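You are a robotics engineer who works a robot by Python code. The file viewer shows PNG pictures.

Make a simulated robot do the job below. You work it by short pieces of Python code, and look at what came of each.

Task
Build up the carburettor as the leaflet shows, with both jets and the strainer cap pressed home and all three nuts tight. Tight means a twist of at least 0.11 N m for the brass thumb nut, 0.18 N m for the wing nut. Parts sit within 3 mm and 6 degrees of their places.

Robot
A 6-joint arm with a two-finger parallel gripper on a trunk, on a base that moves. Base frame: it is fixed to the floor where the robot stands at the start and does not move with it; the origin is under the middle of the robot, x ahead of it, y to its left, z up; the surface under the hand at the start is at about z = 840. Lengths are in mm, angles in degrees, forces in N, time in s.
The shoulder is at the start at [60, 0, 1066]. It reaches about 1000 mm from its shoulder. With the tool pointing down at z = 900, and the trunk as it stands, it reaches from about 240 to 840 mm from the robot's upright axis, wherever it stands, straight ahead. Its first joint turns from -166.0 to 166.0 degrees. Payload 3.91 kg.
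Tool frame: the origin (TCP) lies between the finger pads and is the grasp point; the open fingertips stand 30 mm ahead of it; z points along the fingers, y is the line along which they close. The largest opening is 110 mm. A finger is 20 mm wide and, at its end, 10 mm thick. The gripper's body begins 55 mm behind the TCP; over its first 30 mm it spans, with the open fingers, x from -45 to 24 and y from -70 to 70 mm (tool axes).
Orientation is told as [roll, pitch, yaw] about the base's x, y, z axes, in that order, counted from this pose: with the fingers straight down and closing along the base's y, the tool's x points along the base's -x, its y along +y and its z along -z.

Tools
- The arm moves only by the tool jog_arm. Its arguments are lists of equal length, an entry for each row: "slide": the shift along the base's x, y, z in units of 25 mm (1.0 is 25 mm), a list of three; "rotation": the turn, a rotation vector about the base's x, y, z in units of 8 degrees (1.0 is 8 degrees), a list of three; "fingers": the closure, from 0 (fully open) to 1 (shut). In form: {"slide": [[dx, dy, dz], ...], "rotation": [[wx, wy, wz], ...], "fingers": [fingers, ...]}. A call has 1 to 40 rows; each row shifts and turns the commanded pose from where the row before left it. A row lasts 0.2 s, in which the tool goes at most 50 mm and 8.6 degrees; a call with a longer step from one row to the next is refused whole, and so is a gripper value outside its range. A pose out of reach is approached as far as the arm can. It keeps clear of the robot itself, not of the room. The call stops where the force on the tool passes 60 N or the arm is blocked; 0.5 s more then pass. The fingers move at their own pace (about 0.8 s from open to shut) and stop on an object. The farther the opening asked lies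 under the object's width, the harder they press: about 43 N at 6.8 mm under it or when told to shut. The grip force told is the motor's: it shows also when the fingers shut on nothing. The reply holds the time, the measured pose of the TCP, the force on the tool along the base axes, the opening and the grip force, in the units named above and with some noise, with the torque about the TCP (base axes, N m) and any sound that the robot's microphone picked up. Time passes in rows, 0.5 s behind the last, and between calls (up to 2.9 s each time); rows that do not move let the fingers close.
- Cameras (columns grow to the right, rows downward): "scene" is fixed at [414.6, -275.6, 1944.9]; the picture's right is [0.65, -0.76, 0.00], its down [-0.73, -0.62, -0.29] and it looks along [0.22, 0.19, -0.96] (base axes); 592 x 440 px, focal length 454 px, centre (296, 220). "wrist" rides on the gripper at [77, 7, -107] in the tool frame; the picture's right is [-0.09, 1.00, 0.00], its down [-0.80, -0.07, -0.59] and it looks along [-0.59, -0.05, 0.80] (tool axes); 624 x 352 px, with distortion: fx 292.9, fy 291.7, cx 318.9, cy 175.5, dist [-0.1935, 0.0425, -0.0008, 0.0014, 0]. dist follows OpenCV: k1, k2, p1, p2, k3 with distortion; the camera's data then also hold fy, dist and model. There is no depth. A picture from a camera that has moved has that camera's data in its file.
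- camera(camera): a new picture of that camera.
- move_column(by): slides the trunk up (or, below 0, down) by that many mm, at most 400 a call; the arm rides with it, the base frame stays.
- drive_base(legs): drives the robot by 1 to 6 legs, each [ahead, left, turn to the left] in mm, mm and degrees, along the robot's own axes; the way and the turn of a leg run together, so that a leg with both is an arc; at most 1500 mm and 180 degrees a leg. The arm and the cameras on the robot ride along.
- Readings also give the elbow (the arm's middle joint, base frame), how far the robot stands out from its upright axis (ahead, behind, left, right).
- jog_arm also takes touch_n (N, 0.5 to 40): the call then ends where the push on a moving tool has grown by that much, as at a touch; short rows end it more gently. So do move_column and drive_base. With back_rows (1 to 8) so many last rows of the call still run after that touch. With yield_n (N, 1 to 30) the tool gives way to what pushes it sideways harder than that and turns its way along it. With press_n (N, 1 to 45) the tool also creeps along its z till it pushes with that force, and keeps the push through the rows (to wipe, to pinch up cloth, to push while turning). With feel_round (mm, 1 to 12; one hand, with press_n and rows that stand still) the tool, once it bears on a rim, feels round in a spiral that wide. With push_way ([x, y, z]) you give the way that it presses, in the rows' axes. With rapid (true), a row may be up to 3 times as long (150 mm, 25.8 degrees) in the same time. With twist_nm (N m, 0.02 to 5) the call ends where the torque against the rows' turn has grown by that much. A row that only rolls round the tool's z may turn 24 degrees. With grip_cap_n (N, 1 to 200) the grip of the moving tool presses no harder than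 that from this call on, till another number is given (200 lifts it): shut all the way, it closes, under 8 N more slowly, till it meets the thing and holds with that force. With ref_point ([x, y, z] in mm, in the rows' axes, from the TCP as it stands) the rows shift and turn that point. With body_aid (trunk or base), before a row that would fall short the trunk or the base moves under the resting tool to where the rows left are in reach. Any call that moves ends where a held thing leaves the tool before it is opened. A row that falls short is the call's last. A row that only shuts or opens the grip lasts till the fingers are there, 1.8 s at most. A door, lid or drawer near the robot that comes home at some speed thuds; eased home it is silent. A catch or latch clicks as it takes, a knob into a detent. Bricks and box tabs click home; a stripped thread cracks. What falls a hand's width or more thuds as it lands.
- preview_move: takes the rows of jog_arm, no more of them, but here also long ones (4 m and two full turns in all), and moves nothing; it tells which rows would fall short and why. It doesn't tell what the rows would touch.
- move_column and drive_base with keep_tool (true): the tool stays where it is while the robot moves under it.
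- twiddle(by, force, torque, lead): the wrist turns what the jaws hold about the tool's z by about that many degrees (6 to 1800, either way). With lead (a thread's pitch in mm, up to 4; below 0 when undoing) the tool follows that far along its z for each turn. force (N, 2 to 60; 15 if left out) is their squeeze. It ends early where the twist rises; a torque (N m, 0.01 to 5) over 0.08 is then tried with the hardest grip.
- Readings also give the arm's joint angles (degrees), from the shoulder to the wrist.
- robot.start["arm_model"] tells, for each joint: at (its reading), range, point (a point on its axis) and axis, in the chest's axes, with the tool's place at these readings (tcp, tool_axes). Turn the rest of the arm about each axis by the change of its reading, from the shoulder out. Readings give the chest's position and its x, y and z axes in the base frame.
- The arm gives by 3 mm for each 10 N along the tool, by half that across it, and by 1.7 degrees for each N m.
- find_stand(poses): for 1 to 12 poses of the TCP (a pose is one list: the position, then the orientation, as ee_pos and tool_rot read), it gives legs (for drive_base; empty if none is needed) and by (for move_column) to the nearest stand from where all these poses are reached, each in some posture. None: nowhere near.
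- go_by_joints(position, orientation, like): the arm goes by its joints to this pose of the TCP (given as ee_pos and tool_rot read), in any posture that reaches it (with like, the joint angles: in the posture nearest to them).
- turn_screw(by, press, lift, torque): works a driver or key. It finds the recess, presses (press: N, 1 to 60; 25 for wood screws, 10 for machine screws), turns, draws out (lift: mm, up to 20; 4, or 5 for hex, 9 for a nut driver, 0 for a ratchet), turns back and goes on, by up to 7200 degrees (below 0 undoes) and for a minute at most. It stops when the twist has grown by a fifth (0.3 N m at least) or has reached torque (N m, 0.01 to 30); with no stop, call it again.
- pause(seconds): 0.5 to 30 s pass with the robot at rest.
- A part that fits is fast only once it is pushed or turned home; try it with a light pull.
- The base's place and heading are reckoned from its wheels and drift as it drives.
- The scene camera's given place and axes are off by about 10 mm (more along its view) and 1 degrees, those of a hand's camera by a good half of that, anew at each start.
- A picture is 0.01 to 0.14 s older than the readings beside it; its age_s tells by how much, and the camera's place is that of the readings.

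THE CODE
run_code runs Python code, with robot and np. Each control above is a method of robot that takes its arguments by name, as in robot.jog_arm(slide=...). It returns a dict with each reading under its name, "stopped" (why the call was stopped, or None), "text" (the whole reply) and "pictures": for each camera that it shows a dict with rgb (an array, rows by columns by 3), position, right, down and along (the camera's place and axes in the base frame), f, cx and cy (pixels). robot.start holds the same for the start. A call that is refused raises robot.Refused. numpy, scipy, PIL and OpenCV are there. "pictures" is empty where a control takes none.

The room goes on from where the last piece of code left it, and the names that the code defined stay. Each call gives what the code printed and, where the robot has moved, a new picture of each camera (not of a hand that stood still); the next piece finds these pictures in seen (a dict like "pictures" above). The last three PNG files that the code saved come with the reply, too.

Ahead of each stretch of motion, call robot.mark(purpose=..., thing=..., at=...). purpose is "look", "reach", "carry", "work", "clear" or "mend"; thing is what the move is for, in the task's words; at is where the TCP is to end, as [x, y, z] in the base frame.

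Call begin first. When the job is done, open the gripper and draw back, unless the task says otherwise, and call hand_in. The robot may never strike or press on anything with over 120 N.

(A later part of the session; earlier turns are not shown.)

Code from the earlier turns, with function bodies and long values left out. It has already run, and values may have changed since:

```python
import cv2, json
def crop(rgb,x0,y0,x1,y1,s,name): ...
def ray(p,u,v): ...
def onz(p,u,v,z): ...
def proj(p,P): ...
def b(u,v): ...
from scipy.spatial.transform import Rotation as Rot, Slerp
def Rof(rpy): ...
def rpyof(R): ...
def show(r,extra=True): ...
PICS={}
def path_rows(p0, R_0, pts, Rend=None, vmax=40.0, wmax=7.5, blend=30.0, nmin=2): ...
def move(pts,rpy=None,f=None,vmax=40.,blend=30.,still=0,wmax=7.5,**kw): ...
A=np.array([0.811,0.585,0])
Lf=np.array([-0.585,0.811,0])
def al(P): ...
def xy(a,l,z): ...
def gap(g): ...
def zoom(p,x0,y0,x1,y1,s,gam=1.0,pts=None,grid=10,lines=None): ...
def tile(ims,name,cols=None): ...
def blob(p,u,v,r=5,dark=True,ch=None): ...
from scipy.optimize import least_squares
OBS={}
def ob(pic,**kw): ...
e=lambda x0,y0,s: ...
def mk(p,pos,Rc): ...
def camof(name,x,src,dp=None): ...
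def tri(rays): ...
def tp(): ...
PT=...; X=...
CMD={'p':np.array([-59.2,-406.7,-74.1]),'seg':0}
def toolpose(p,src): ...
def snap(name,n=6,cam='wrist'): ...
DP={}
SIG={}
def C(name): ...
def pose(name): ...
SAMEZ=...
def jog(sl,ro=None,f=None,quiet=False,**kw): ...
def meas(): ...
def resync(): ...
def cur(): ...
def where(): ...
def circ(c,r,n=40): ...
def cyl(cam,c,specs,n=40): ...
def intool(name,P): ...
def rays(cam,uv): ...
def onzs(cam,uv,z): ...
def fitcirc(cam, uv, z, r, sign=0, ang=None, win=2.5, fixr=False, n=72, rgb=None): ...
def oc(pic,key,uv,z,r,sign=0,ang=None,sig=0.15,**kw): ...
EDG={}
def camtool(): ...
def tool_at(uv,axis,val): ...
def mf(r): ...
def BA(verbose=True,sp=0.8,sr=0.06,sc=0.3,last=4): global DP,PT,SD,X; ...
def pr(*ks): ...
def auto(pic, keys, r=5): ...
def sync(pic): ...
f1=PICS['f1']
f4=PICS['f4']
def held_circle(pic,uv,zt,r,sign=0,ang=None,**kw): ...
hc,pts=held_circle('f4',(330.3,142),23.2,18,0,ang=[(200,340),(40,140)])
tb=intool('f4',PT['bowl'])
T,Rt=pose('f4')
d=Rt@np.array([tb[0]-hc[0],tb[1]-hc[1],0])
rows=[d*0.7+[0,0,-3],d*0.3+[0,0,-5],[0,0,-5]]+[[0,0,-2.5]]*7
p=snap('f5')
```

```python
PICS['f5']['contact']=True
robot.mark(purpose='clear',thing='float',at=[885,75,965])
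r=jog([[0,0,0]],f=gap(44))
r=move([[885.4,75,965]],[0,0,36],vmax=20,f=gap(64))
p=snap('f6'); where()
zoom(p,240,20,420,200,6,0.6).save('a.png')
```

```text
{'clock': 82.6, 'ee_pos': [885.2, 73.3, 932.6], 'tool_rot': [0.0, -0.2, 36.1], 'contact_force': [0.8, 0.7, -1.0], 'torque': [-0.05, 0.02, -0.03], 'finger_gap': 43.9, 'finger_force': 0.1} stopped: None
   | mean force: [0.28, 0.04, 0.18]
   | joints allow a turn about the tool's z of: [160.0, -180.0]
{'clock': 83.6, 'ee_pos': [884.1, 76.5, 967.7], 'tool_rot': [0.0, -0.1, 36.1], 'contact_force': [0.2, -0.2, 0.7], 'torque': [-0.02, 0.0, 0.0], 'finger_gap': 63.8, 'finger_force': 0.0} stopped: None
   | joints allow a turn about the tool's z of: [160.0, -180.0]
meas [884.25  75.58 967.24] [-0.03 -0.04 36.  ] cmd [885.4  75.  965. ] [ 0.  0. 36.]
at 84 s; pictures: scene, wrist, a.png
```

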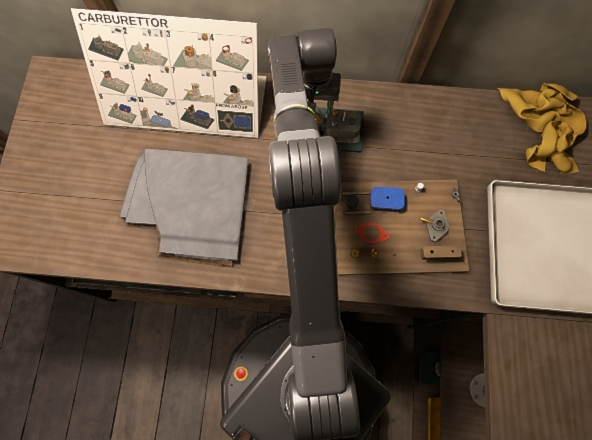

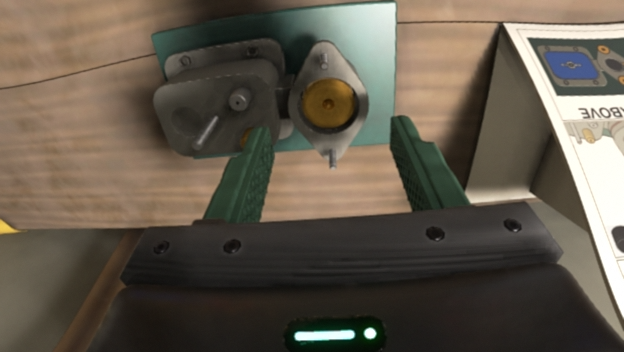

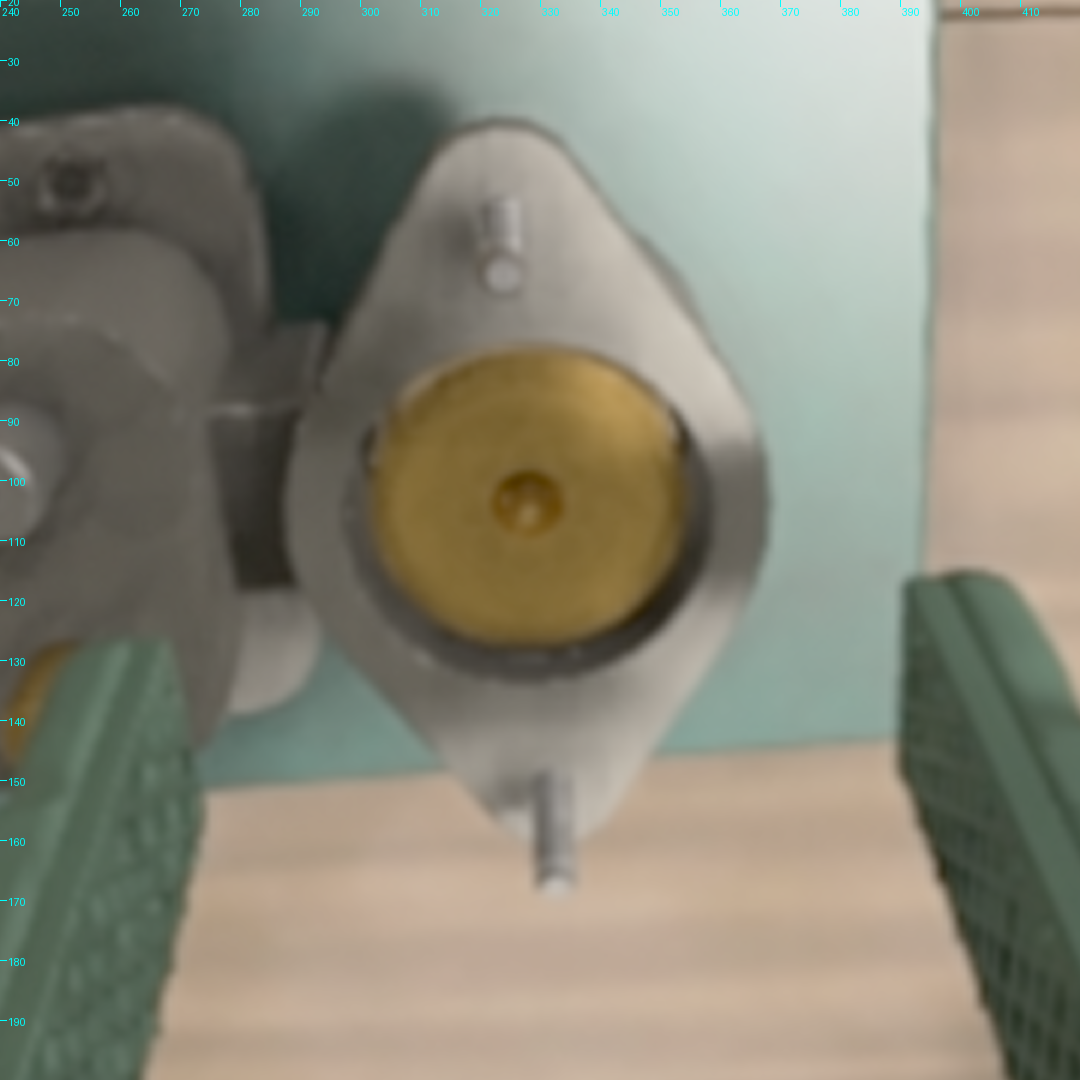

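```python
f6=PICS['f6']
oc('f6','bowl',(327.7,106),895,20.5,0,ang=[(150,40)],sig=.2)
ob('f6',studN=(323.5,65.7),studF=(332.6,166),jetS2=blob(f6,*proj(C('f6'),PT['jetS2'])[0],4))
BA(last=1,verbose=False); sync('f6')
cam=C('f6')
for z in (886,889,892): print(z,fitcirc(cam,(327.7,103.7),z,18,0,ang=[(190,350)])[1:3])
o,dd=ray(C('c1'),403.3,73.3); s_=((PT['bowl']-o)[:2]@dd[:2])/(dd[:2]@dd[:2]); print('floor',o+dd*s_)
# gasket outline from jb2
g=PICS['jb1']['rgb']; red=(g[...,0]-g[...,1])
m=(red>75).astype(np.uint8); m[:, :440]=0; m[:95]=0; m[:,560:]=0; m[180:]=0
from scipy.ndimage import zoom as ndz
big=ndz(red[95:180,440:560],4,order=1,grid_mode=True,mode='nearest'); cs,hh=cv2.findContours((big>80).astype(np.uint8),cv2.RETR_EXTERNAL,cv2.CHAIN_APPROX_NONE)
cn=max(cs,key=len)[:,0]; uv=(cn+.5)/4-.5+[440,95]; Q=onzs(C('jb1'),uv,853)
gc=(PT['gL']+PT['gR'])/2; ax=(PT['gL']-PT['gR']); ax/=np.linalg.norm(ax); nx=np.array([-ax[1],ax[0],0])
print('gasket',gc,np.degrees(np.arctan2(ax[1],ax[0])),((Q-gc)@ax).min(),((Q-gc)@ax).max(),((Q-gc)@nx).min(),((Q-gc)@nx).max())
print('step',tool_at((285,152.5),0,9),tool_at((297,151),0,9),tool_at((275,215),0,9))
```

```text
f6 bowl [328.27 106.87] r 20.48 [884.99  75.67 895.  ]
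cost 94.4 mount [ 0.5  -4.46 -3.37  0.52  0.03  0.64] sd [0.52 0.45 0.54 0.15 0.18 0.09] scene [ 2.67 -3.59  4.51 -0.12  0.57  0.51 -0.55]
886 (np.float64(18.429488234963838), array([886.75,  76.52, 886.  ]))
889 (np.float64(18.11937200166134), array([885.75,  75.83, 889.  ]))
892 (np.float64(17.825190379549475), array([884.72,  75.15, 892.  ]))
floor [885.69  75.58 865.84]
gasket [ 756.03 -227.94  853.27] 116.31630236222587 -43.27194684136239 42.65884025481409 -26.939087428223353 27.203249943118546
step [  9.   -20.57   2.24] [  9.   -15.08   2.68] [  9.   -19.93 -38.39]
at 84 s; pictures: none, as the robot has not moved
```

```python
robot.mark(purpose='reach',thing='gasket',at=[756,-228,881.5])
r=move([[878,55,985],[756.5,-227.7,965],[756.5,-227.7,915]],[0,0,116.3],f=gap(62),blend=40,grip_cap_n=8)
where(); p=snap('g1')
zoom(p,180,20,480,220,4.5,0.8).save('a.png')
```

```text
{'clock': 86.9, 'ee_pos': [756.6, -230.6, 915.1], 'tool_rot': [0.4, -0.1, 116.2], 'contact_force': [-1.4, 0.1, 0.1], 'torque': [0.0, 0.01, -0.04], 'finger_gap': 63.2, 'finger_force': 0.1} stopped: None
   | joints allow a turn about the tool's z of: [260.0, -80.0]
meas [ 756.49 -230.43  914.53] [  0.38  -0.09 116.17] cmd [ 756.5 -227.7  915. ] [  0.    0.  116.3]
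at 87 s; pictures: scene, wrist, a.png
```

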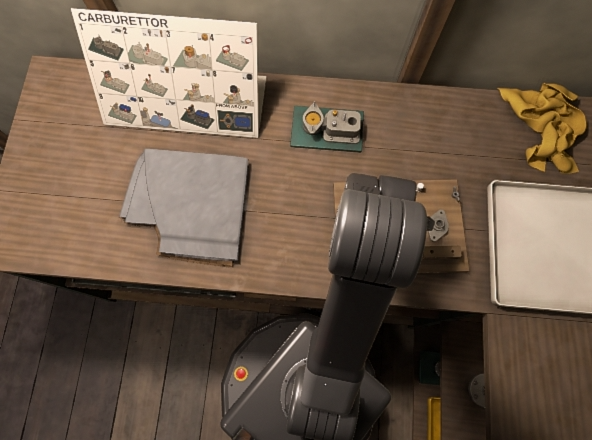

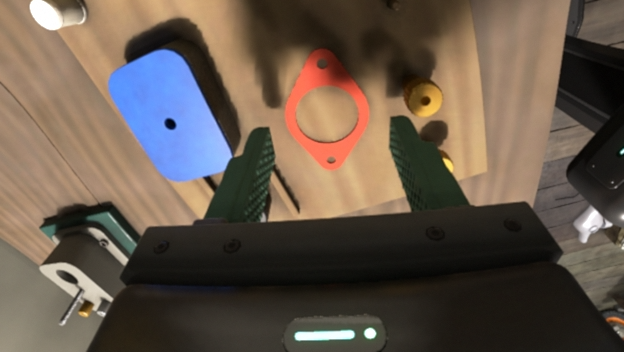

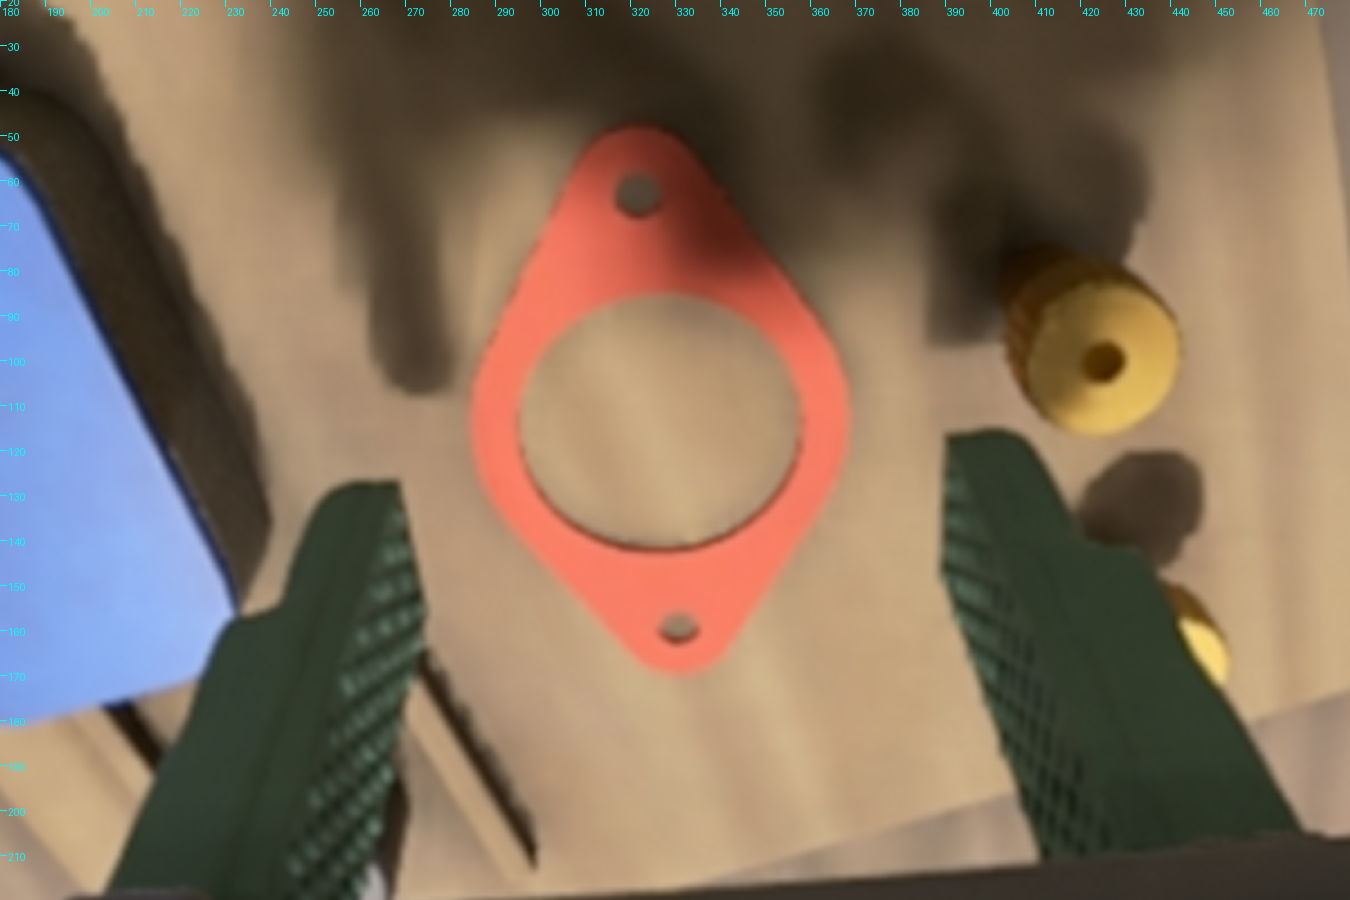

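```python
g1=PICS['g1']
def redim(n): a=PICS[n]['rgb']; return a[...,0]*1.5-a[...,1]*0.5
for n in ('jets1','jets2','jets3','jets5','jb1','jb2','jb4'):
    for k in ('gL','gR'): oc(n,k,OBS[(n,k)],853,3.2,1,rgb=redim(n),sig=.25,win=1.8)
    oc(n,'gC',proj(C(n),gc)[0],853,20.5,1,rgb=redim(n),sig=.2)
oc('f1','gL',OBS[('f1','gL')],853,3.2,1,rgb=redim('f1'),sig=.25,win=1.8)
oc('g1','gR',(321.8,63.3),853,3.2,1,rgb=redim('g1')); oc('g1','gL',(330.7,159.3),853,3.2,1,rgb=redim('g1')); oc('g1','gC',(327,115),853,20.5,1,rgb=redim('g1'))
ob('g1',nut2=blob(g1,425.2,100.2,7),cover=blob(g1,170,123.5,9),strainer=(46,13.5),tBL=(486.5,171))
SIG[('g1','strainer')]=1
SAMEZ[1]=(('gL','gR','gC'),0.2); SAMEZ[0]=(('tBR','tTL','tBL'),0.5); SIG['tBL']=0.6
ob('f1',tBL=(561,35))
BA(last=2); pr('gL','gR','gC','nut2','nut1','cover','strainer','tBL','tBR','tTL')
print(intool('g1',PT['gC']),intool('g1',PT['gL']),intool('g1',PT['gR']))
tile([zoom(g1,10,0,110,60,6,0.8,pts=[OBS[('g1','strainer')]]),zoom(g1,450,140,520,200,6,0.8,pts=[OBS[('g1','tBL')]]),zoom(f1,520,10,590,70,6,0.8,pts=[OBS[('f1','tBL')]])],'a.png')
```

```text
jets1 gL [561.45 113.19] r 2.81 [ 740.98 -197.48  853.  ]
jets1 gR [504.2  103.89] r 2.96 [ 771.13 -258.42  853.  ]
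jets1 gC [534.06 108.67] r 20.36 [ 756.15 -228.02  853.  ]
jets2 gL [588.47 130.49] r 2.75 [ 740.94 -197.34  853.  ]
jets2 gR [527.43 121.43] r 2.93 [ 771.2  -258.46  853.  ]
jets2 gC [559.23 126.07] r 20.34 [ 756.09 -228.07  853.  ]
jets3 gL [612.48 149.5 ] r 2.76 [ 740.97 -197.87  853.  ]
jets3 gR [547.6  141.17] r 2.88 [ 771.1  -258.85  853.  ]
jets3 gC [580.91 145.63] r 20.26 [ 756.12 -228.43  853.  ]
jets5 gL [583.71 132.65] r 2.76 [ 740.79 -197.45  853.  ]
jets5 gR [523.3  123.79] r 2.94 [ 771.1  -258.35  853.  ]
jets5 gC [554.76 128.33] r 20.35 [ 756.01 -228.08  853.  ]
jb1 gL [538.97 141.84] r 2.88 [ 740.91 -197.62  853.  ]
jb1 gR [469.21 133.97] r 2.91 [ 771.17 -258.48  853.  ]
jb1 gC [505.96 137.95] r 20.35 [ 756.06 -228.09  853.  ]
jb2 gL [553.78 160.26] r 2.82 [ 740.81 -197.48  853.  ]
jb2 gR [481.07 153.32] r 2.98 [ 771.14 -258.47  853.  ]
jb2 gC [519.55 156.91] r 20.37 [ 756.02 -228.05  853.  ]
jb4 gL [527.87 135.5 ] r 2.84 [ 741.04 -197.52  853.  ]
jb4 gR [460.97 127.58] r 2.88 [ 771.2  -258.43  853.  ]
jb4 gC [496.13 131.51] r 20.34 [ 756.06 -227.99  853.  ]
f1 gL [475.63 180.38] r 2.9 [ 740.88 -197.6   853.  ]
g1 gR [321.59  63.57] r 2.99 [ 771.7  -258.23  853.  ]
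g1 gL [330.81 159.72] r 2.94 [ 741.59 -197.46  853.  ]
g1 gC [326.61 115.89] r 20.33 [ 756.67 -227.82  853.  ]
cost 108.2 mount [-0.03 -4.62 -3.54  0.45  0.22  0.63] sd [0.44 0.35 0.48 0.11 0.14 0.08] scene [ 3.25 -0.18  4.95 -0.26  0.61  0.45 -0.58]
  body1 {'plateBR': [-1.2, -0.1], 'pin': [0.0, -0.9]}
  tray1 {'plateBR': [2.0, 0.4]}
  jets1 {'tBR': [0.9, -0.1]}
  b2 {'plateBR': [-0.6, 1.1]}
  c3 {'studW': [-0.1, 0.9]}
  f4 {'studF': [-0.2, 1.0], 'boltL': [0.1, -1.0]}
  g1 {'strainer': [0.1, 1.3]}
  tips {11: [1.0, -0.2]}
   f6 dp [ 0.19 -0.17  0.55 -0.   -0.   -0.03] pose [884.45  75.41 967.79]
   g1 dp [-0.48 -0.01  0.69 -0.02 -0.01 -0.  ] pose [ 756.01 -230.45  915.22]
gL [ 740.78 -196.86  852.36] [0.37 0.63 0.78] [ 485.61 -593.01]
gR [ 771.09 -257.98  852.33] [0.35 0.48 0.75] [ 474.43 -660.31]
gC [ 755.96 -227.37  852.24] [0.35 0.55 0.77] [ 480.07 -626.63]
nut2 [ 714.56 -266.24  877.93] [0.35 0.52 0.76] [ 423.76 -633.94]
nut1 [ 680.95 -229.45  878.4 ] [0.43 0.84 0.98] [ 418.02 -584.44]
cover [ 846.16 -202.02  875.91] [0.44 0.62 0.94] [ 568.06 -658.85]
strainer [ 925.46 -245.31  874.71] [1.29 0.6  2.02] [ 607.04 -740.34]
tBL [ 622.   -230.17  849.78] [0.7  0.79 1.11] [ 369.79 -550.54]
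tBR [ 835.38 -465.96  849.8 ] [0.62 0.49 1.25] [ 404.91 -866.59]
tTL [797.5  -70.25 849.88] [0.65 1.18 1.18] [ 605.68 -523.51]
[-2.71 -1.74 62.97] [-36.78  -1.57  62.89] [31.44 -1.82 62.84]
at 87 s; pictures: a.png
```

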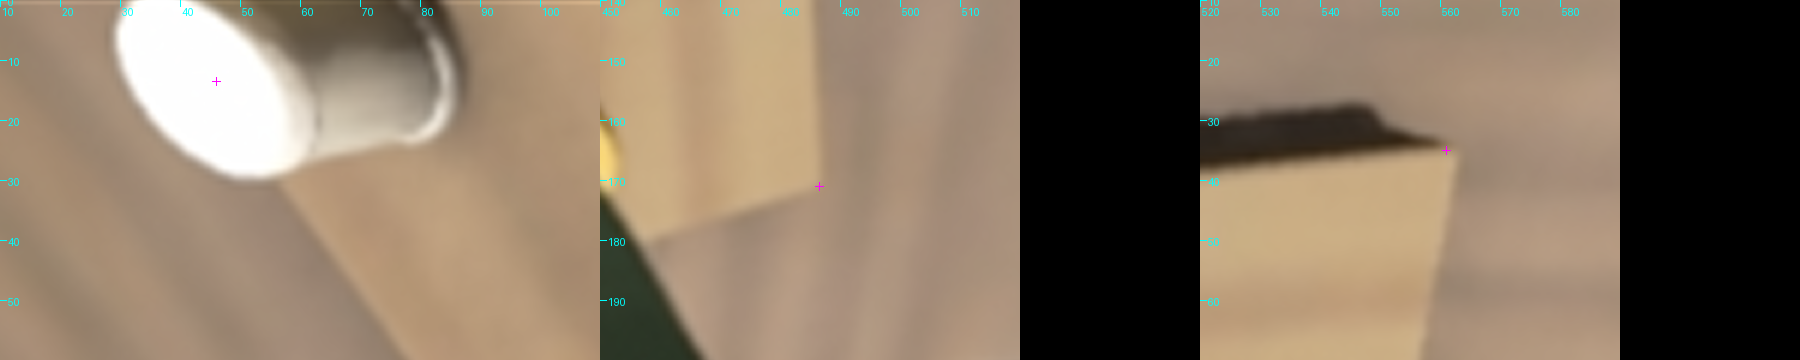

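```python
sync('g1'); CMD['R']=pose('g1')[1]
p0,Rc=cur()
sl,ro=path_rows(p0,Rc,[[756.0,-227.4,902],[756.0,-227.4,885]],Rof([0,0,116.3]),vmax=5,blend=5)
sl=np.r_[sl,[[0,0,-1.0]]*8]; ro=np.r_[ro,np.zeros((8,3))]
r=jog(sl,ro,touch_n=3)
where(); p=snap('g2'); p['contact']=True
zoom(p,220,40,440,220,5,0.8).save('a.png')
```

```text
{'clock': 90.1, 'ee_pos': [757.2, -226.5, 882.1], 'tool_rot': [-0.1, 0.1, 116.2], 'contact_force': [-0.1, -0.5, 0.3], 'torque': [-0.03, 0.02, 0.04], 'finger_gap': 62.0, 'finger_force': 0.1} stopped: stopped in row 13: the force on the tool changed by as much as was asked; the commanded pose now lies on the row's line, as far along as the tool got
   | joints allow a turn about the tool's z of: [260.0, -80.0]
   | stopped in row 13: the force on the tool changed by as much as was asked; the commanded pose now lies on the row's line, as far along as the tool got
meas [ 757.62 -226.73  881.25] [ -0.15   0.1  116.15] cmd [ 757.62 -226.73  881.25] [ -0.15   0.1  116.15]
at 90 s; pictures: scene, wrist, a.png
```

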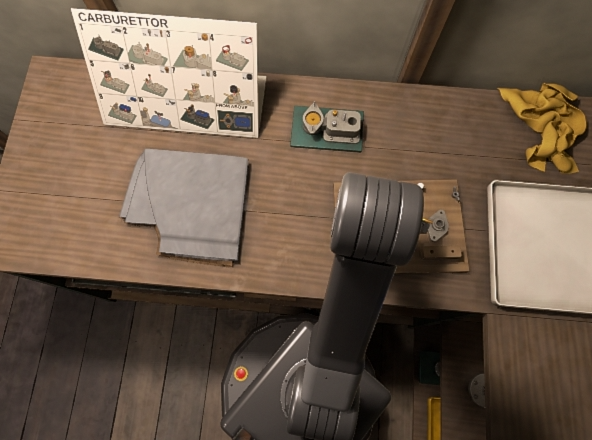

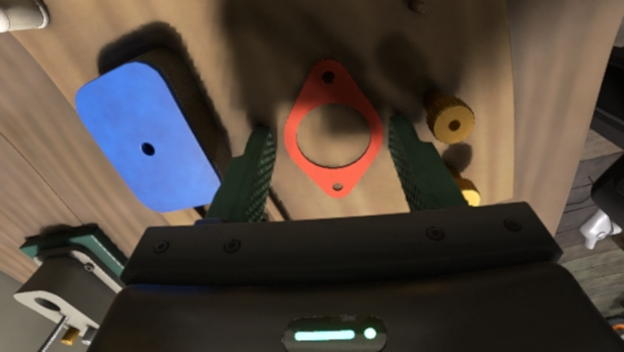

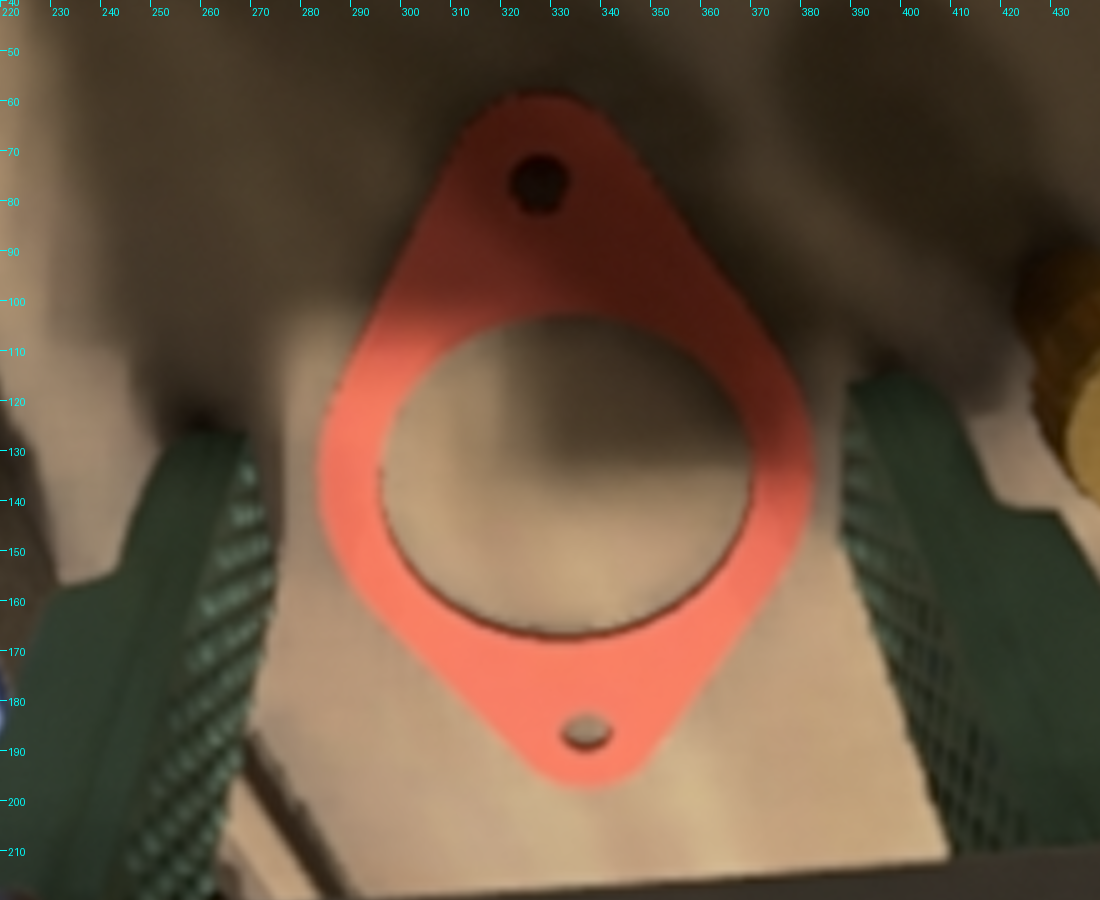

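```python
g2=PICS['g2']
oc('g2','gR',(327.8,76.6),852.3,3,1,rgb=redim('g2')); oc('g2','gL',(337.3,186.3),852.3,3,1,rgb=redim('g2')); oc('g2','gC',(333.5,137),852.3,20.3,1,rgb=np.log(redim('g2')+5))
ob('g2',nut2=blob(g2,454,126,7),cover=blob(g2,148,149,10))
BA(last=2,verbose=False); pr('gL','gR','gC','nut2','cover')
print(pose('g2')[0],intool('g2',PT['gC']),intool('g2',PT['gL']),intool('g2',PT['gR']))
```

```text
g2 gR [327.84  76.8 ] r 2.94 [ 771.22 -257.49  852.3 ]
g2 gL [337.25 186.55] r 2.98 [ 741.08 -196.68  852.3 ]
code51:3: RuntimeWarning: divide by zero encountered in log
  oc('g2','gR',(327.8,76.6),852.3,3,1,rgb=redim('g2')); oc('g2','gL',(337.3,186.3),852.3,3,1,rgb=redim('g2')); oc('g2','gC',(333.5,137),852.3,20.3,1,rgb=np.log(redim('g2')+5))
code51:3: RuntimeWarning: invalid value encountered in log
  oc('g2','gR',(327.8,76.6),852.3,3,1,rgb=redim('g2')); oc('g2','gL',(337.3,186.3),852.3,3,1,rgb=redim('g2')); oc('g2','gC',(333.5,137),852.3,20.3,1,rgb=np.log(redim('g2')+5))
g2 gC [333.22 137.88] r 20.21 [ 756.1  -227.03  852.3 ]
cost 110.3 mount [ 0.16 -4.38 -3.49  0.53  0.15  0.66] sd [0.41 0.3  0.45 0.09 0.13 0.08] scene [ 2.53  0.16  4.68 -0.28  0.57  0.44 -0.57]
gL [ 740.92 -196.77  852.14] [0.33 0.58 0.72] [ 485.78 -593.02]
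gR [ 771.2  -257.89  852.15] [0.31 0.43 0.7 ] [ 474.58 -660.3 ]
gC [ 756.06 -227.27  852.06] [0.31 0.5  0.71] [ 480.21 -626.62]
nut2 [ 714.62 -266.31  877.9 ] [0.32 0.44 0.67] [ 423.77 -634.02]
cover [ 846.17 -201.91  875.78] [0.41 0.59 0.85] [ 568.13 -658.76]
[ 757.69 -227.22  881.52] [-0.71  1.57 29.45] [-34.77   1.72  29.32] [33.44  1.47 29.41]
at 90 s; pictures: none, as the robot has not moved
```

```python
r=jog([[-0.8,0,-0.7],[0,0,-0.6],[0,0,0],[0,0,0],[0,0,0]])
if mf(r)[2]<1.0: r=jog([[0,0,-0.7],[0,0,0],[0,0,0],[0,0,0]])
r=jog([[0,0,0]],f=1,grip_cap_n=10)
p=snap('g3'); p['contact']=True
zoom(p,220,40,440,220,5,0.8).save('a.png')
```

```text
{'clock': 91.1, 'ee_pos': [756.8, -227.0, 881.6], 'tool_rot': [0.0, 0.2, 116.3], 'contact_force': [1.5, -1.6, 5.2], 'torque': [-0.11, 0.08, 0.07], 'finger_gap': 62.0, 'finger_force': 0.0} stopped: None
   | mean force: [1.39, -2.08, 4.36]
   | joints allow a turn about the tool's z of: [260.0, -80.0]
{'clock': 92.5, 'ee_pos': [756.3, -226.2, 882.6], 'tool_rot': [0.0, 0.0, 116.5], 'contact_force': [-1.2, 0.0, 4.4], 'torque': [-0.02, -0.01, 0.0], 'finger_gap': 53.1, 'finger_force': 10.2} stopped: None
   | mean force: [-0.15, -0.86, 4.96]
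   | joints allow a turn about the tool's z of: [260.0, -80.0]
at 93 s; pictures: scene, wrist, a.png
```

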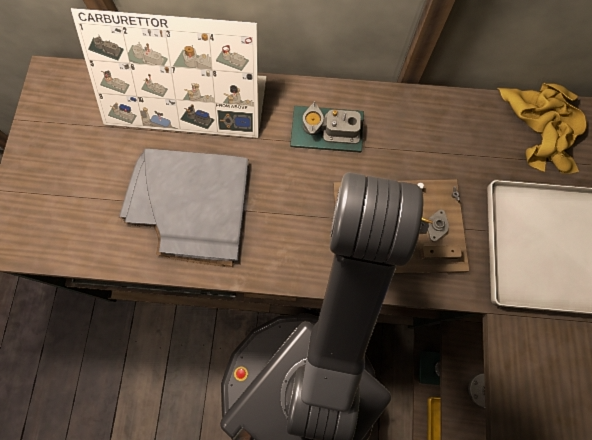

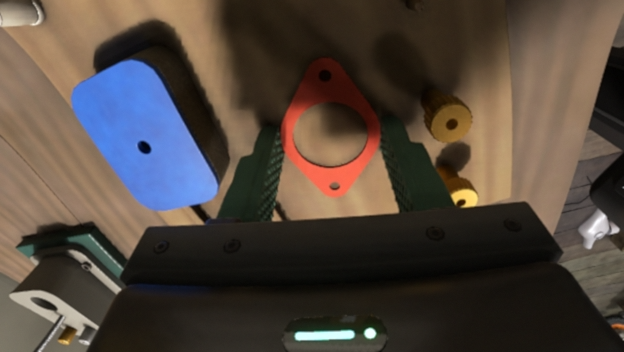

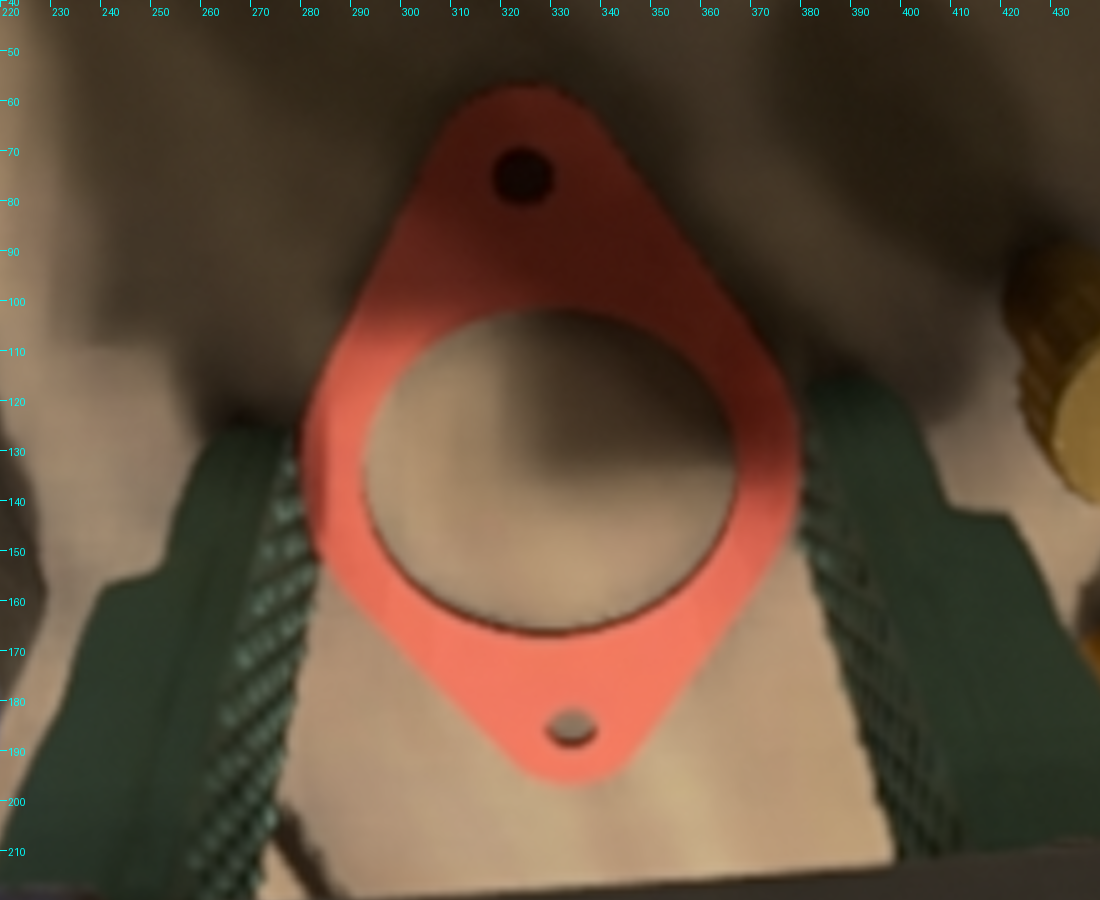

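```python
robot.mark(purpose='carry',thing='gasket',at=[885.4,75.4,927])
r=jog([[0,0,1.5],[0,0,3],[0,0,6],[0,0,10],[0,0,12],[0,0,8],[0,0,4]])
p=snap('g4'); where()
def gask(n,z=29.0):
    im=np.log(np.clip(redim(n),0,300)+20)
    a=held_circle(n,(324.5,75),z,3,1,rgb=im)[0]; b_=held_circle(n,(334.3,185.7),z,3,1,rgb=im)[0]; c_=held_circle(n,(330,136.5),z,20.3,1,rgb=im)[0]
    print('len',np.linalg.norm(a-b_),'mid',(a+b_)/2); return a,b_,c_
ga=gask('g3'); ga=gask('g4')
```

```text
{'clock': 94.4, 'ee_pos': [756.0, -227.2, 924.9], 'tool_rot': [0.0, 0.0, 116.4], 'contact_force': [-0.3, 0.7, -0.6], 'torque': [0.03, 0.03, 0.01], 'finger_gap': 53.1, 'finger_force': 10.6} stopped: None
   | joints allow a turn about the tool's z of: [260.0, -80.0]
meas [ 755.88 -227.3   925.04] [ -0.03   0.01 116.4 ] cmd [ 756.82 -226.73  924.45] [ -0.15   0.1  116.15]
held g3 [34.49 -0.09 29.  ] r 2.75
held g3 [-33.75  -0.06  29.  ] r 2.77
held g3 [ 0.34 -0.12 29.  ] r 20.29
len 68.24142140583413 mid [ 0.37 -0.07 29.  ]
numpy/_core/fromnumeric.py:3860: RuntimeWarning: Mean of empty slice.
  return _methods._mean(a, axis=axis, dtype=dtype,
numpy/_core/_methods.py:144: RuntimeWarning: invalid value encountered in scalar divide
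  ret = ret.dtype.type(ret / rcount)
Traceback (most recent call last):
  File "code43", line 7, in held_circle
    cam=camtool(); cam['rgb']=PICS[pic]['rgb']; u,rr,c,pts=fitcirc(cam,uv,zt,r,sign,ang,**kw); print('held',pic,c,'r',round(rr,2)); return c,pts
                                                           ~~~~~~~^^^^^^^^^^^^^^^^^^^^^^^^^^^
  File "code22", line 26, in fitcirc
    w=np.array(w); w=np.clip(w/np.median(w),0,1); Q=onzs(cam,pts,z)
                                                    ~~~~^^^^^^^^^^^
  File "code22", line 8, in onzs
    d=rays(cam,uv); o=np.array(cam['position']); return o+d*((z-o[2])/d[:,2])[:,None]
  File "code22", line 5, in rays
    q=cv2.undistortPointsIter(np.array(uv,float).reshape(-1,1,2),K,np.array(cam['dist'],float),None,None,(3,100,1e-10))[:,0]
      ~~~~~~~~~~~~~~~~~~~~~~~^^^^^^^^^^^^^^^^^^^^^^^^^^^^^^^^^^^^^^^^^^^^^^^^^^^^^^^^^^^^^^^^^^^^^^^^^^^^^^^^^^^^^^^^^^
cv2.error: OpenCV(4.12.0) /io/opencv/modules/calib3d/src/undistort.dispatch.cpp:347: error: (-215:Assertion failed) CV_IS_MAT(_src) && CV_IS_MAT(_dst) && (_src->rows == 1 || _src->cols == 1) && (_dst->rows == 1 || _dst->cols == 1) && _src->cols + _src->rows - 1 == _dst->rows + _dst->cols - 1 && (CV_MAT_TYPE(_src->type) == CV_32FC2 || CV_MAT_TYPE(_src->type) == CV_64FC2) && (CV_MAT_TYPE(_dst->type) == CV_32FC2 || CV_MAT_TYPE(_dst->type) == CV_64FC2) in function 'cvUndistortPointsInternal'
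at 94 s; pictures: scene, wrist
```

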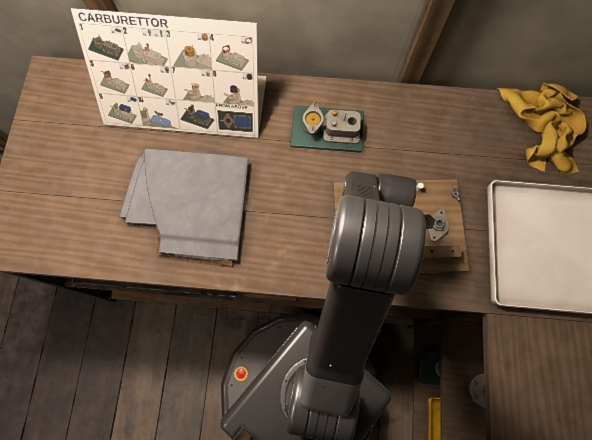

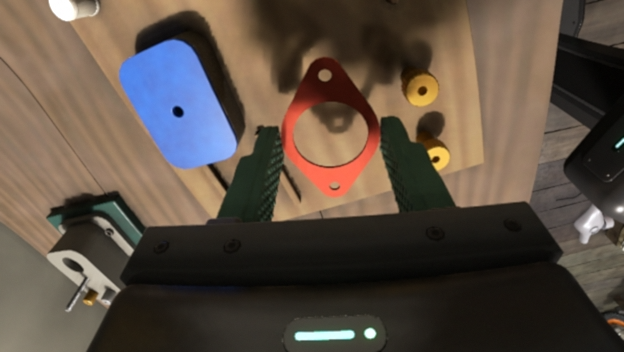

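```python
def gask(n,z=29.0):
    a=PICS[n]['rgb']; im=(a[...,0]-a[...,1])/(a[...,0]+a[...,1]+20)
    a=held_circle(n,(324.5,75),z,3,1,rgb=im)[0]; b_=held_circle(n,(334.3,185.7),z,3,1,rgb=im)[0]; c_=held_circle(n,(330,136.5),z,20.3,1,rgb=im)[0]
    print('len',np.linalg.norm(a-b_),'mid',(a+b_)/2); return a,b_,c_
ga=gask('g3'); ga=gask('g4')
resync()
sd=PT['studF']-PT['studN']; YAW=np.degrees(np.arctan2(sd[1],sd[0])); print('yaw',YAW,np.linalg.norm(sd)); mid=(PT['studF']+PT['studN'])/2; print(mid)
p0=cur()[0]
r=move([p0+[12,25,55],[mid[0]-2,mid[1]-3,995],[mid[0],mid[1]-1,956]],[0,0,YAW],blend=35,vmax=32)
where(); p=snap('g5')
zoom(p,220,20,440,220,5,0.7).save('a.png')
```

```text
held g3 [34.46 -0.05 29.  ] r 2.1
held g3 [-33.2    0.02  29.  ] r 2.13
held g3 [ 1.01 -0.14 29.  ] r 19.89
len 67.65708533806036 mid [ 0.63 -0.01 29.  ]
held g4 [34.66 -0.1  29.  ] r 3.47
held g4 [-33.    -0.05  29.  ] r 2.58
held g4 [ 1.1  -0.04 29.  ] r 20.08
len 67.66100913520934 mid [ 0.83 -0.07 29.  ]
yaw 35.60940461446441 67.88189202120994
[885.34  75.39 917.1 ]
{'clock': 97.7, 'ee_pos': [887.4, 76.7, 956.5], 'tool_rot': [-0.3, 0.2, 35.5], 'contact_force': [-0.4, 0.8, 0.4], 'torque': [0.0, -0.01, 0.0], 'finger_gap': 53.1, 'finger_force': 10.1} stopped: None
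   | joints allow a turn about the tool's z of: [160.0, -180.0]
meas [887.17  76.56 956.3 ] [-0.36  0.2  35.48] cmd [885.34  74.39 956.  ] [ 0.    0.   35.61]
at 98 s; pictures: scene, wrist, a.png
```

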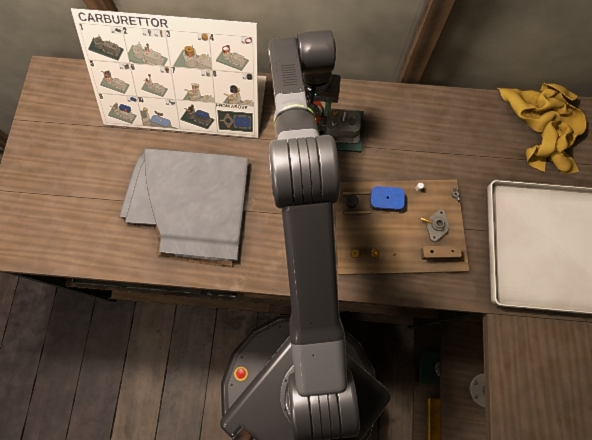

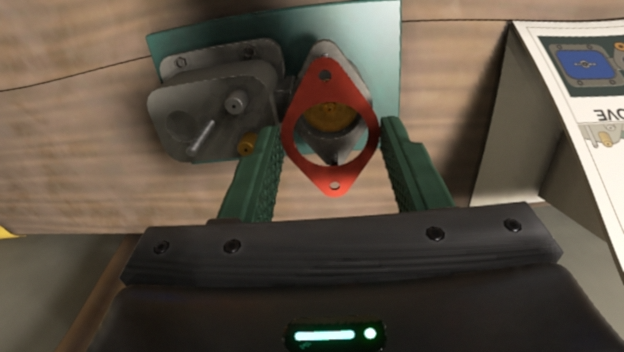

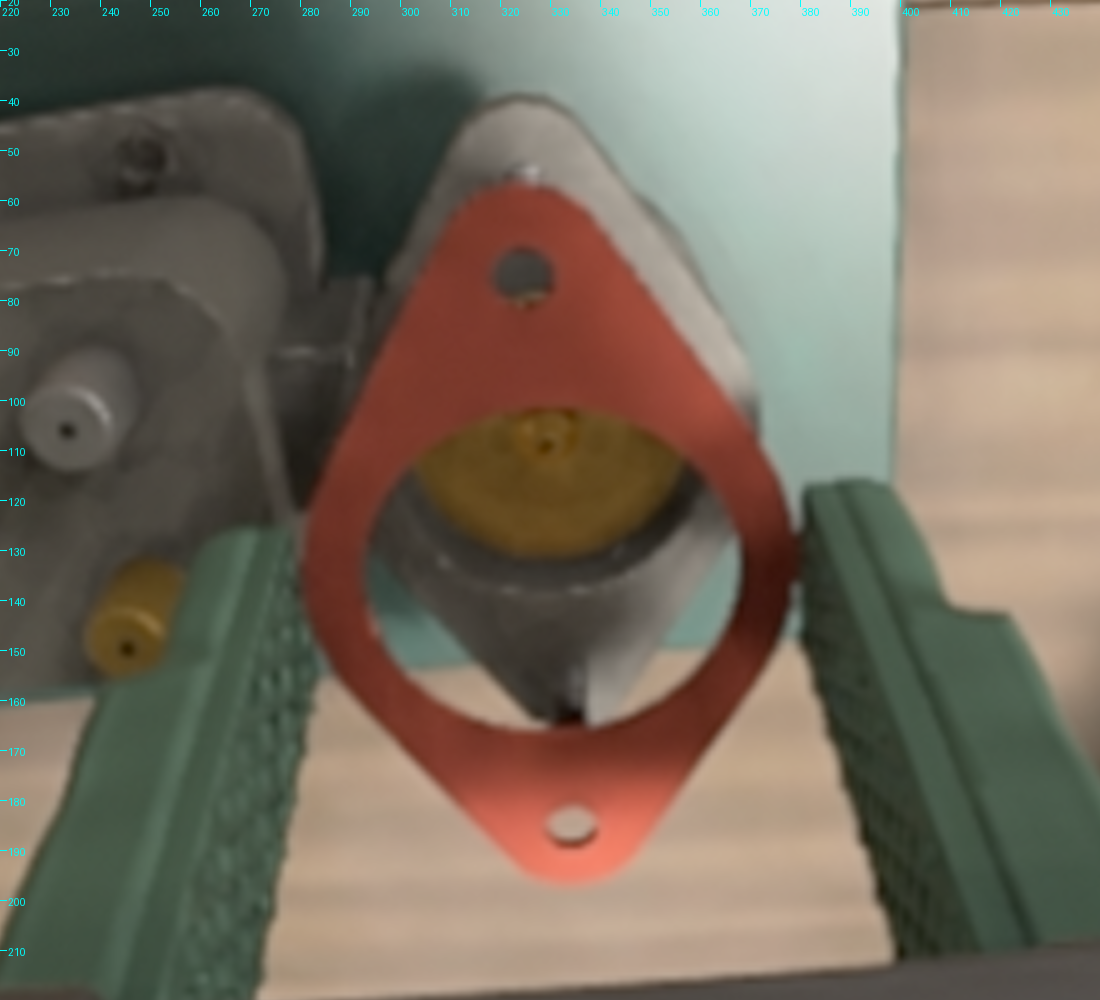

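```python
def quick(pic,keys=None,sp=1.0,sr=0.06):
    ks=[k for (a,k) in OBS if a==pic and k in PT and (keys is None or k in keys)]
    sg=np.array([SIG.get((pic,k),SIG.get(k,0.3)) for k in ks])[:,None]
    O=np.array([OBS[(pic,k)] for k in ks]); P=[PT[k] for k in ks]
    f=lambda d:np.r_[((proj(camof(pic,X,'avg',d),P)-O)/sg).ravel(),d[:3]/sp,d[3:]/sr]
    s=least_squares(f,np.zeros(6),loss='soft_l1',f_scale=2); DP[pic]=s.x
    print('quick',pic,s.x,pose(pic)[0],{k:np.round(e_,2).tolist() for k,e_ in zip(ks,proj(C(pic),P)-O)})
def jets(pic):
    for k in('jetS2','jetB2'): OBS[(pic,k)]=blob(PICS[pic],*proj(C(pic),PT[k])[0],4)
g5=PICS['g5']; jets('g5')
oc('g5','bowl',proj(C('g5'),PT['bowl'])[0],894.8,20.5,0,ang=[(290,330)],fixr=True,sig=1); del OBS[('g5','bowl')]
# track textured points from f4 (same view) to pin the pose
def track(ref,pic,keys,h=9):
    a=PICS[ref]['rgb'].mean(2).astype(np.float32); b_=PICS[pic]['rgb'].mean(2).astype(np.float32)
    for k in keys:
        u0=OBS[(ref,k)]; u1=proj(C(pic),PT[k])[0]
        T_=cv2.getRectSubPix(a,(2*h+1,2*h+1),tuple(map(float,u0))); S_=cv2.getRectSubPix(b_,(2*h+11,2*h+11),tuple(map(float,u1)))
        T_=cv2.resize(T_,None,fx=6,fy=6,interpolation=cv2.INTER_CUBIC); S_=cv2.resize(S_,None,fx=6,fy=6,interpolation=cv2.INTER_CUBIC)
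        m=cv2.matchTemplate(S_,T_,cv2.TM_CCOEFF_NORMED); _,mx,_,loc=cv2.minMaxLoc(m)
        v=u1+np.array(loc)/6-5; print(k,round(mx,2),v-u1)
        if mx>0.8: OBS[(pic,k)]=v
track('f4','g5',['boltR','boltL','plateBR','plateTR','studW'])
quick('g5')
for k in('studN','studF'): print(k,intool('g5',PT[k]))
a=held_circle('g5',(324.5,75),29,3,0)[0]; b_=held_circle('g5',(334.3,185.3),29,3,0)[0]
```

```text
g5 bowl [329.56 109.69] r 20.5 [885.28  75.37 894.8 ]
boltR 0.97 [ 1.   -0.17]
boltL 0.93 [0.5  1.33]
plateBR 0.99 [0. 1.]
plateTR 1.0 [-0.17  0.17]
studW 0.99 [ 1.   -0.33]
quick g5 [-0.25 -0.26  0.62 -0.01  0.02  0.  ] [886.92  76.31 956.92] {'jetS2': [0.08, 0.22], 'jetB2': [-0.02, -0.06], 'boltR': [-0.44, 0.42], 'boltL': [-0.12, -1.01], 'plateBR': [0.62, -0.7], 'plateTR': [0.57, -0.19], 'studW': [-0.3, 0.28]}
studN [35.61  0.34 39.8 ]
studF [-32.27   0.49  39.85]
held g5 [34.58  0.01 29.  ] r 2.87
held g5 [-32.69  -0.05  29.  ] r 2.51
at 98 s; pictures: none, as the robot has not moved
```

```python
sync('g5'); CMD['R']=pose('g5')[1]
d=-1.2*A+0.45*Lf
w=Rot.from_matrix(Rof([0,0,YAW])@CMD['R'].T).as_rotvec(degrees=True)
# level the hand about the gasket
dv=-(Rot.from_rotvec(w,degrees=True).as_matrix()-np.eye(3))@(CMD['R']@np.array([0,0,39.8])); print(w,dv)
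r=jog([(d+dv)*0.6+[0,0,-2.5],(d+dv)*0.4+[0,0,-3],[0,0,-2]],[w*.6,w*.4,w*0])
p=snap('g6'); jets('g6'); track('f4','g6',['boltR','plateBR','plateTR','studW']); quick('g6')
for k in('studN','studF'): print(k,intool('g6',PT[k]))
tile([zoom(p,305,55,345,95,14,0.6,pts=proj(C('g6'),PT['studN'])),zoom(p,315,160,355,200,14,0.8,pts=proj(C('g6'),PT['studF']))],'a.png')
```

```text
[0.41 0.03 0.13] [ 0.02 -0.29  0.  ]
{'clock': 98.7, 'ee_pos': [885.1, 76.6, 948.3], 'tool_rot': [0.3, -0.1, 35.5], 'contact_force': [-0.6, 0.5, 0.4], 'torque': [0.04, -0.01, 0.01], 'finger_gap': 53.1, 'finger_force': 10.1} stopped: None
   | joints allow a turn about the tool's z of: [160.0, -180.0]
boltR 0.97 [ 1.67 -1.17]
plateBR 0.99 [0.83 0.  ]
plateTR 0.97 [-4.5   0.67]
studW 0.87 [ 2.5 -3. ]
quick g6 [ 0.42 -0.35  0.27 -0.02  0.02  0.04] [885.52  75.98 948.27] {'jetS2': [-0.4, 0.36], 'jetB2': [7.47, -3.7], 'boltR': [-0.89, 0.7], 'plateBR': [-0.08, -0.48], 'plateTR': [4.99, -1.01], 'studW': [-1.59, 2.36]}
studN [34.49 -0.57 30.96]
studF [-33.39  -0.43  31.39]
at 99 s; pictures: scene, wrist, a.png
```

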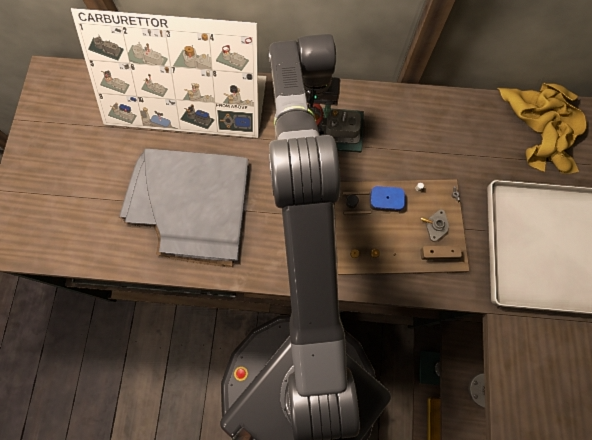

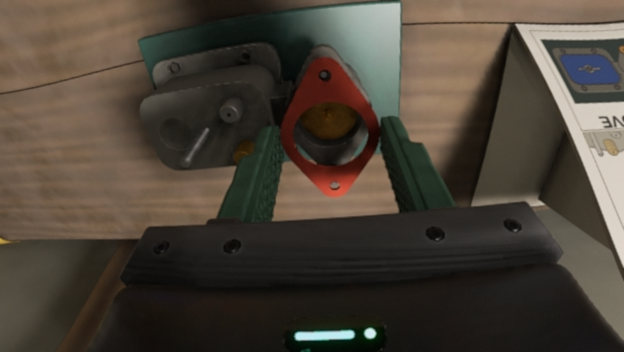

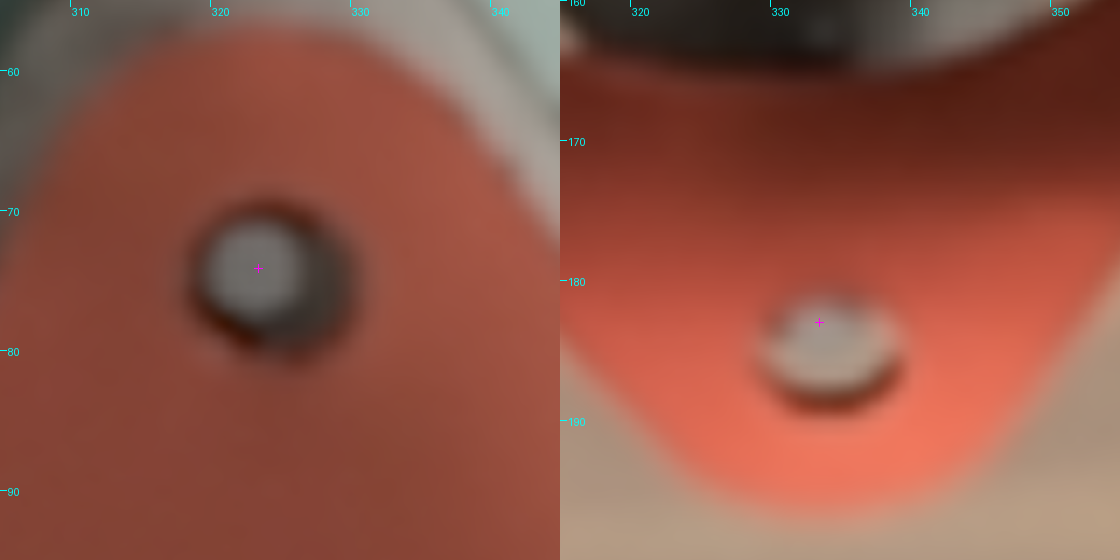

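```python
for k in('jetB2','plateTR','studW'): OBS.pop(('g6',k),None)
ob('g6',studN=(323.1,74.2))
d=-0.55*Lf
r=jog([d+[0,0,-0.3],[0,0,-1],[0,0,-1.5],[0,0,-2]]+[[0,0,-2.5]]*5+[[0,0,-1.3]]*6,touch_n=3)
where(); p=snap('g7'); p['contact']=True
zoom(p,220,20,440,220,5,0.7).save('a.png')
```

```text
{'clock': 101.9, 'ee_pos': [886.2, 75.2, 927.8], 'tool_rot': [0.2, -0.2, 35.6], 'contact_force': [-0.1, 0.3, 0.2], 'torque': [-0.04, 0.01, 0.0], 'finger_gap': 53.1, 'finger_force': 10.0} stopped: stopped in row 14: the force on the tool changed by as much as was asked; the commanded pose now lies on the row's line, as far along as the tool got
   | joints allow a turn about the tool's z of: [160.0, -180.0]
   | stopped in row 14: the force on the tool changed by as much as was asked; the commanded pose now lies on the row's line, as far along as the tool got
meas [885.6   75.02 927.74] [ 0.19 -0.18 35.55] cmd [885.6   75.02 927.74] [ 0.19 -0.18 35.55]
at 102 s; pictures: scene, wrist, a.png
```

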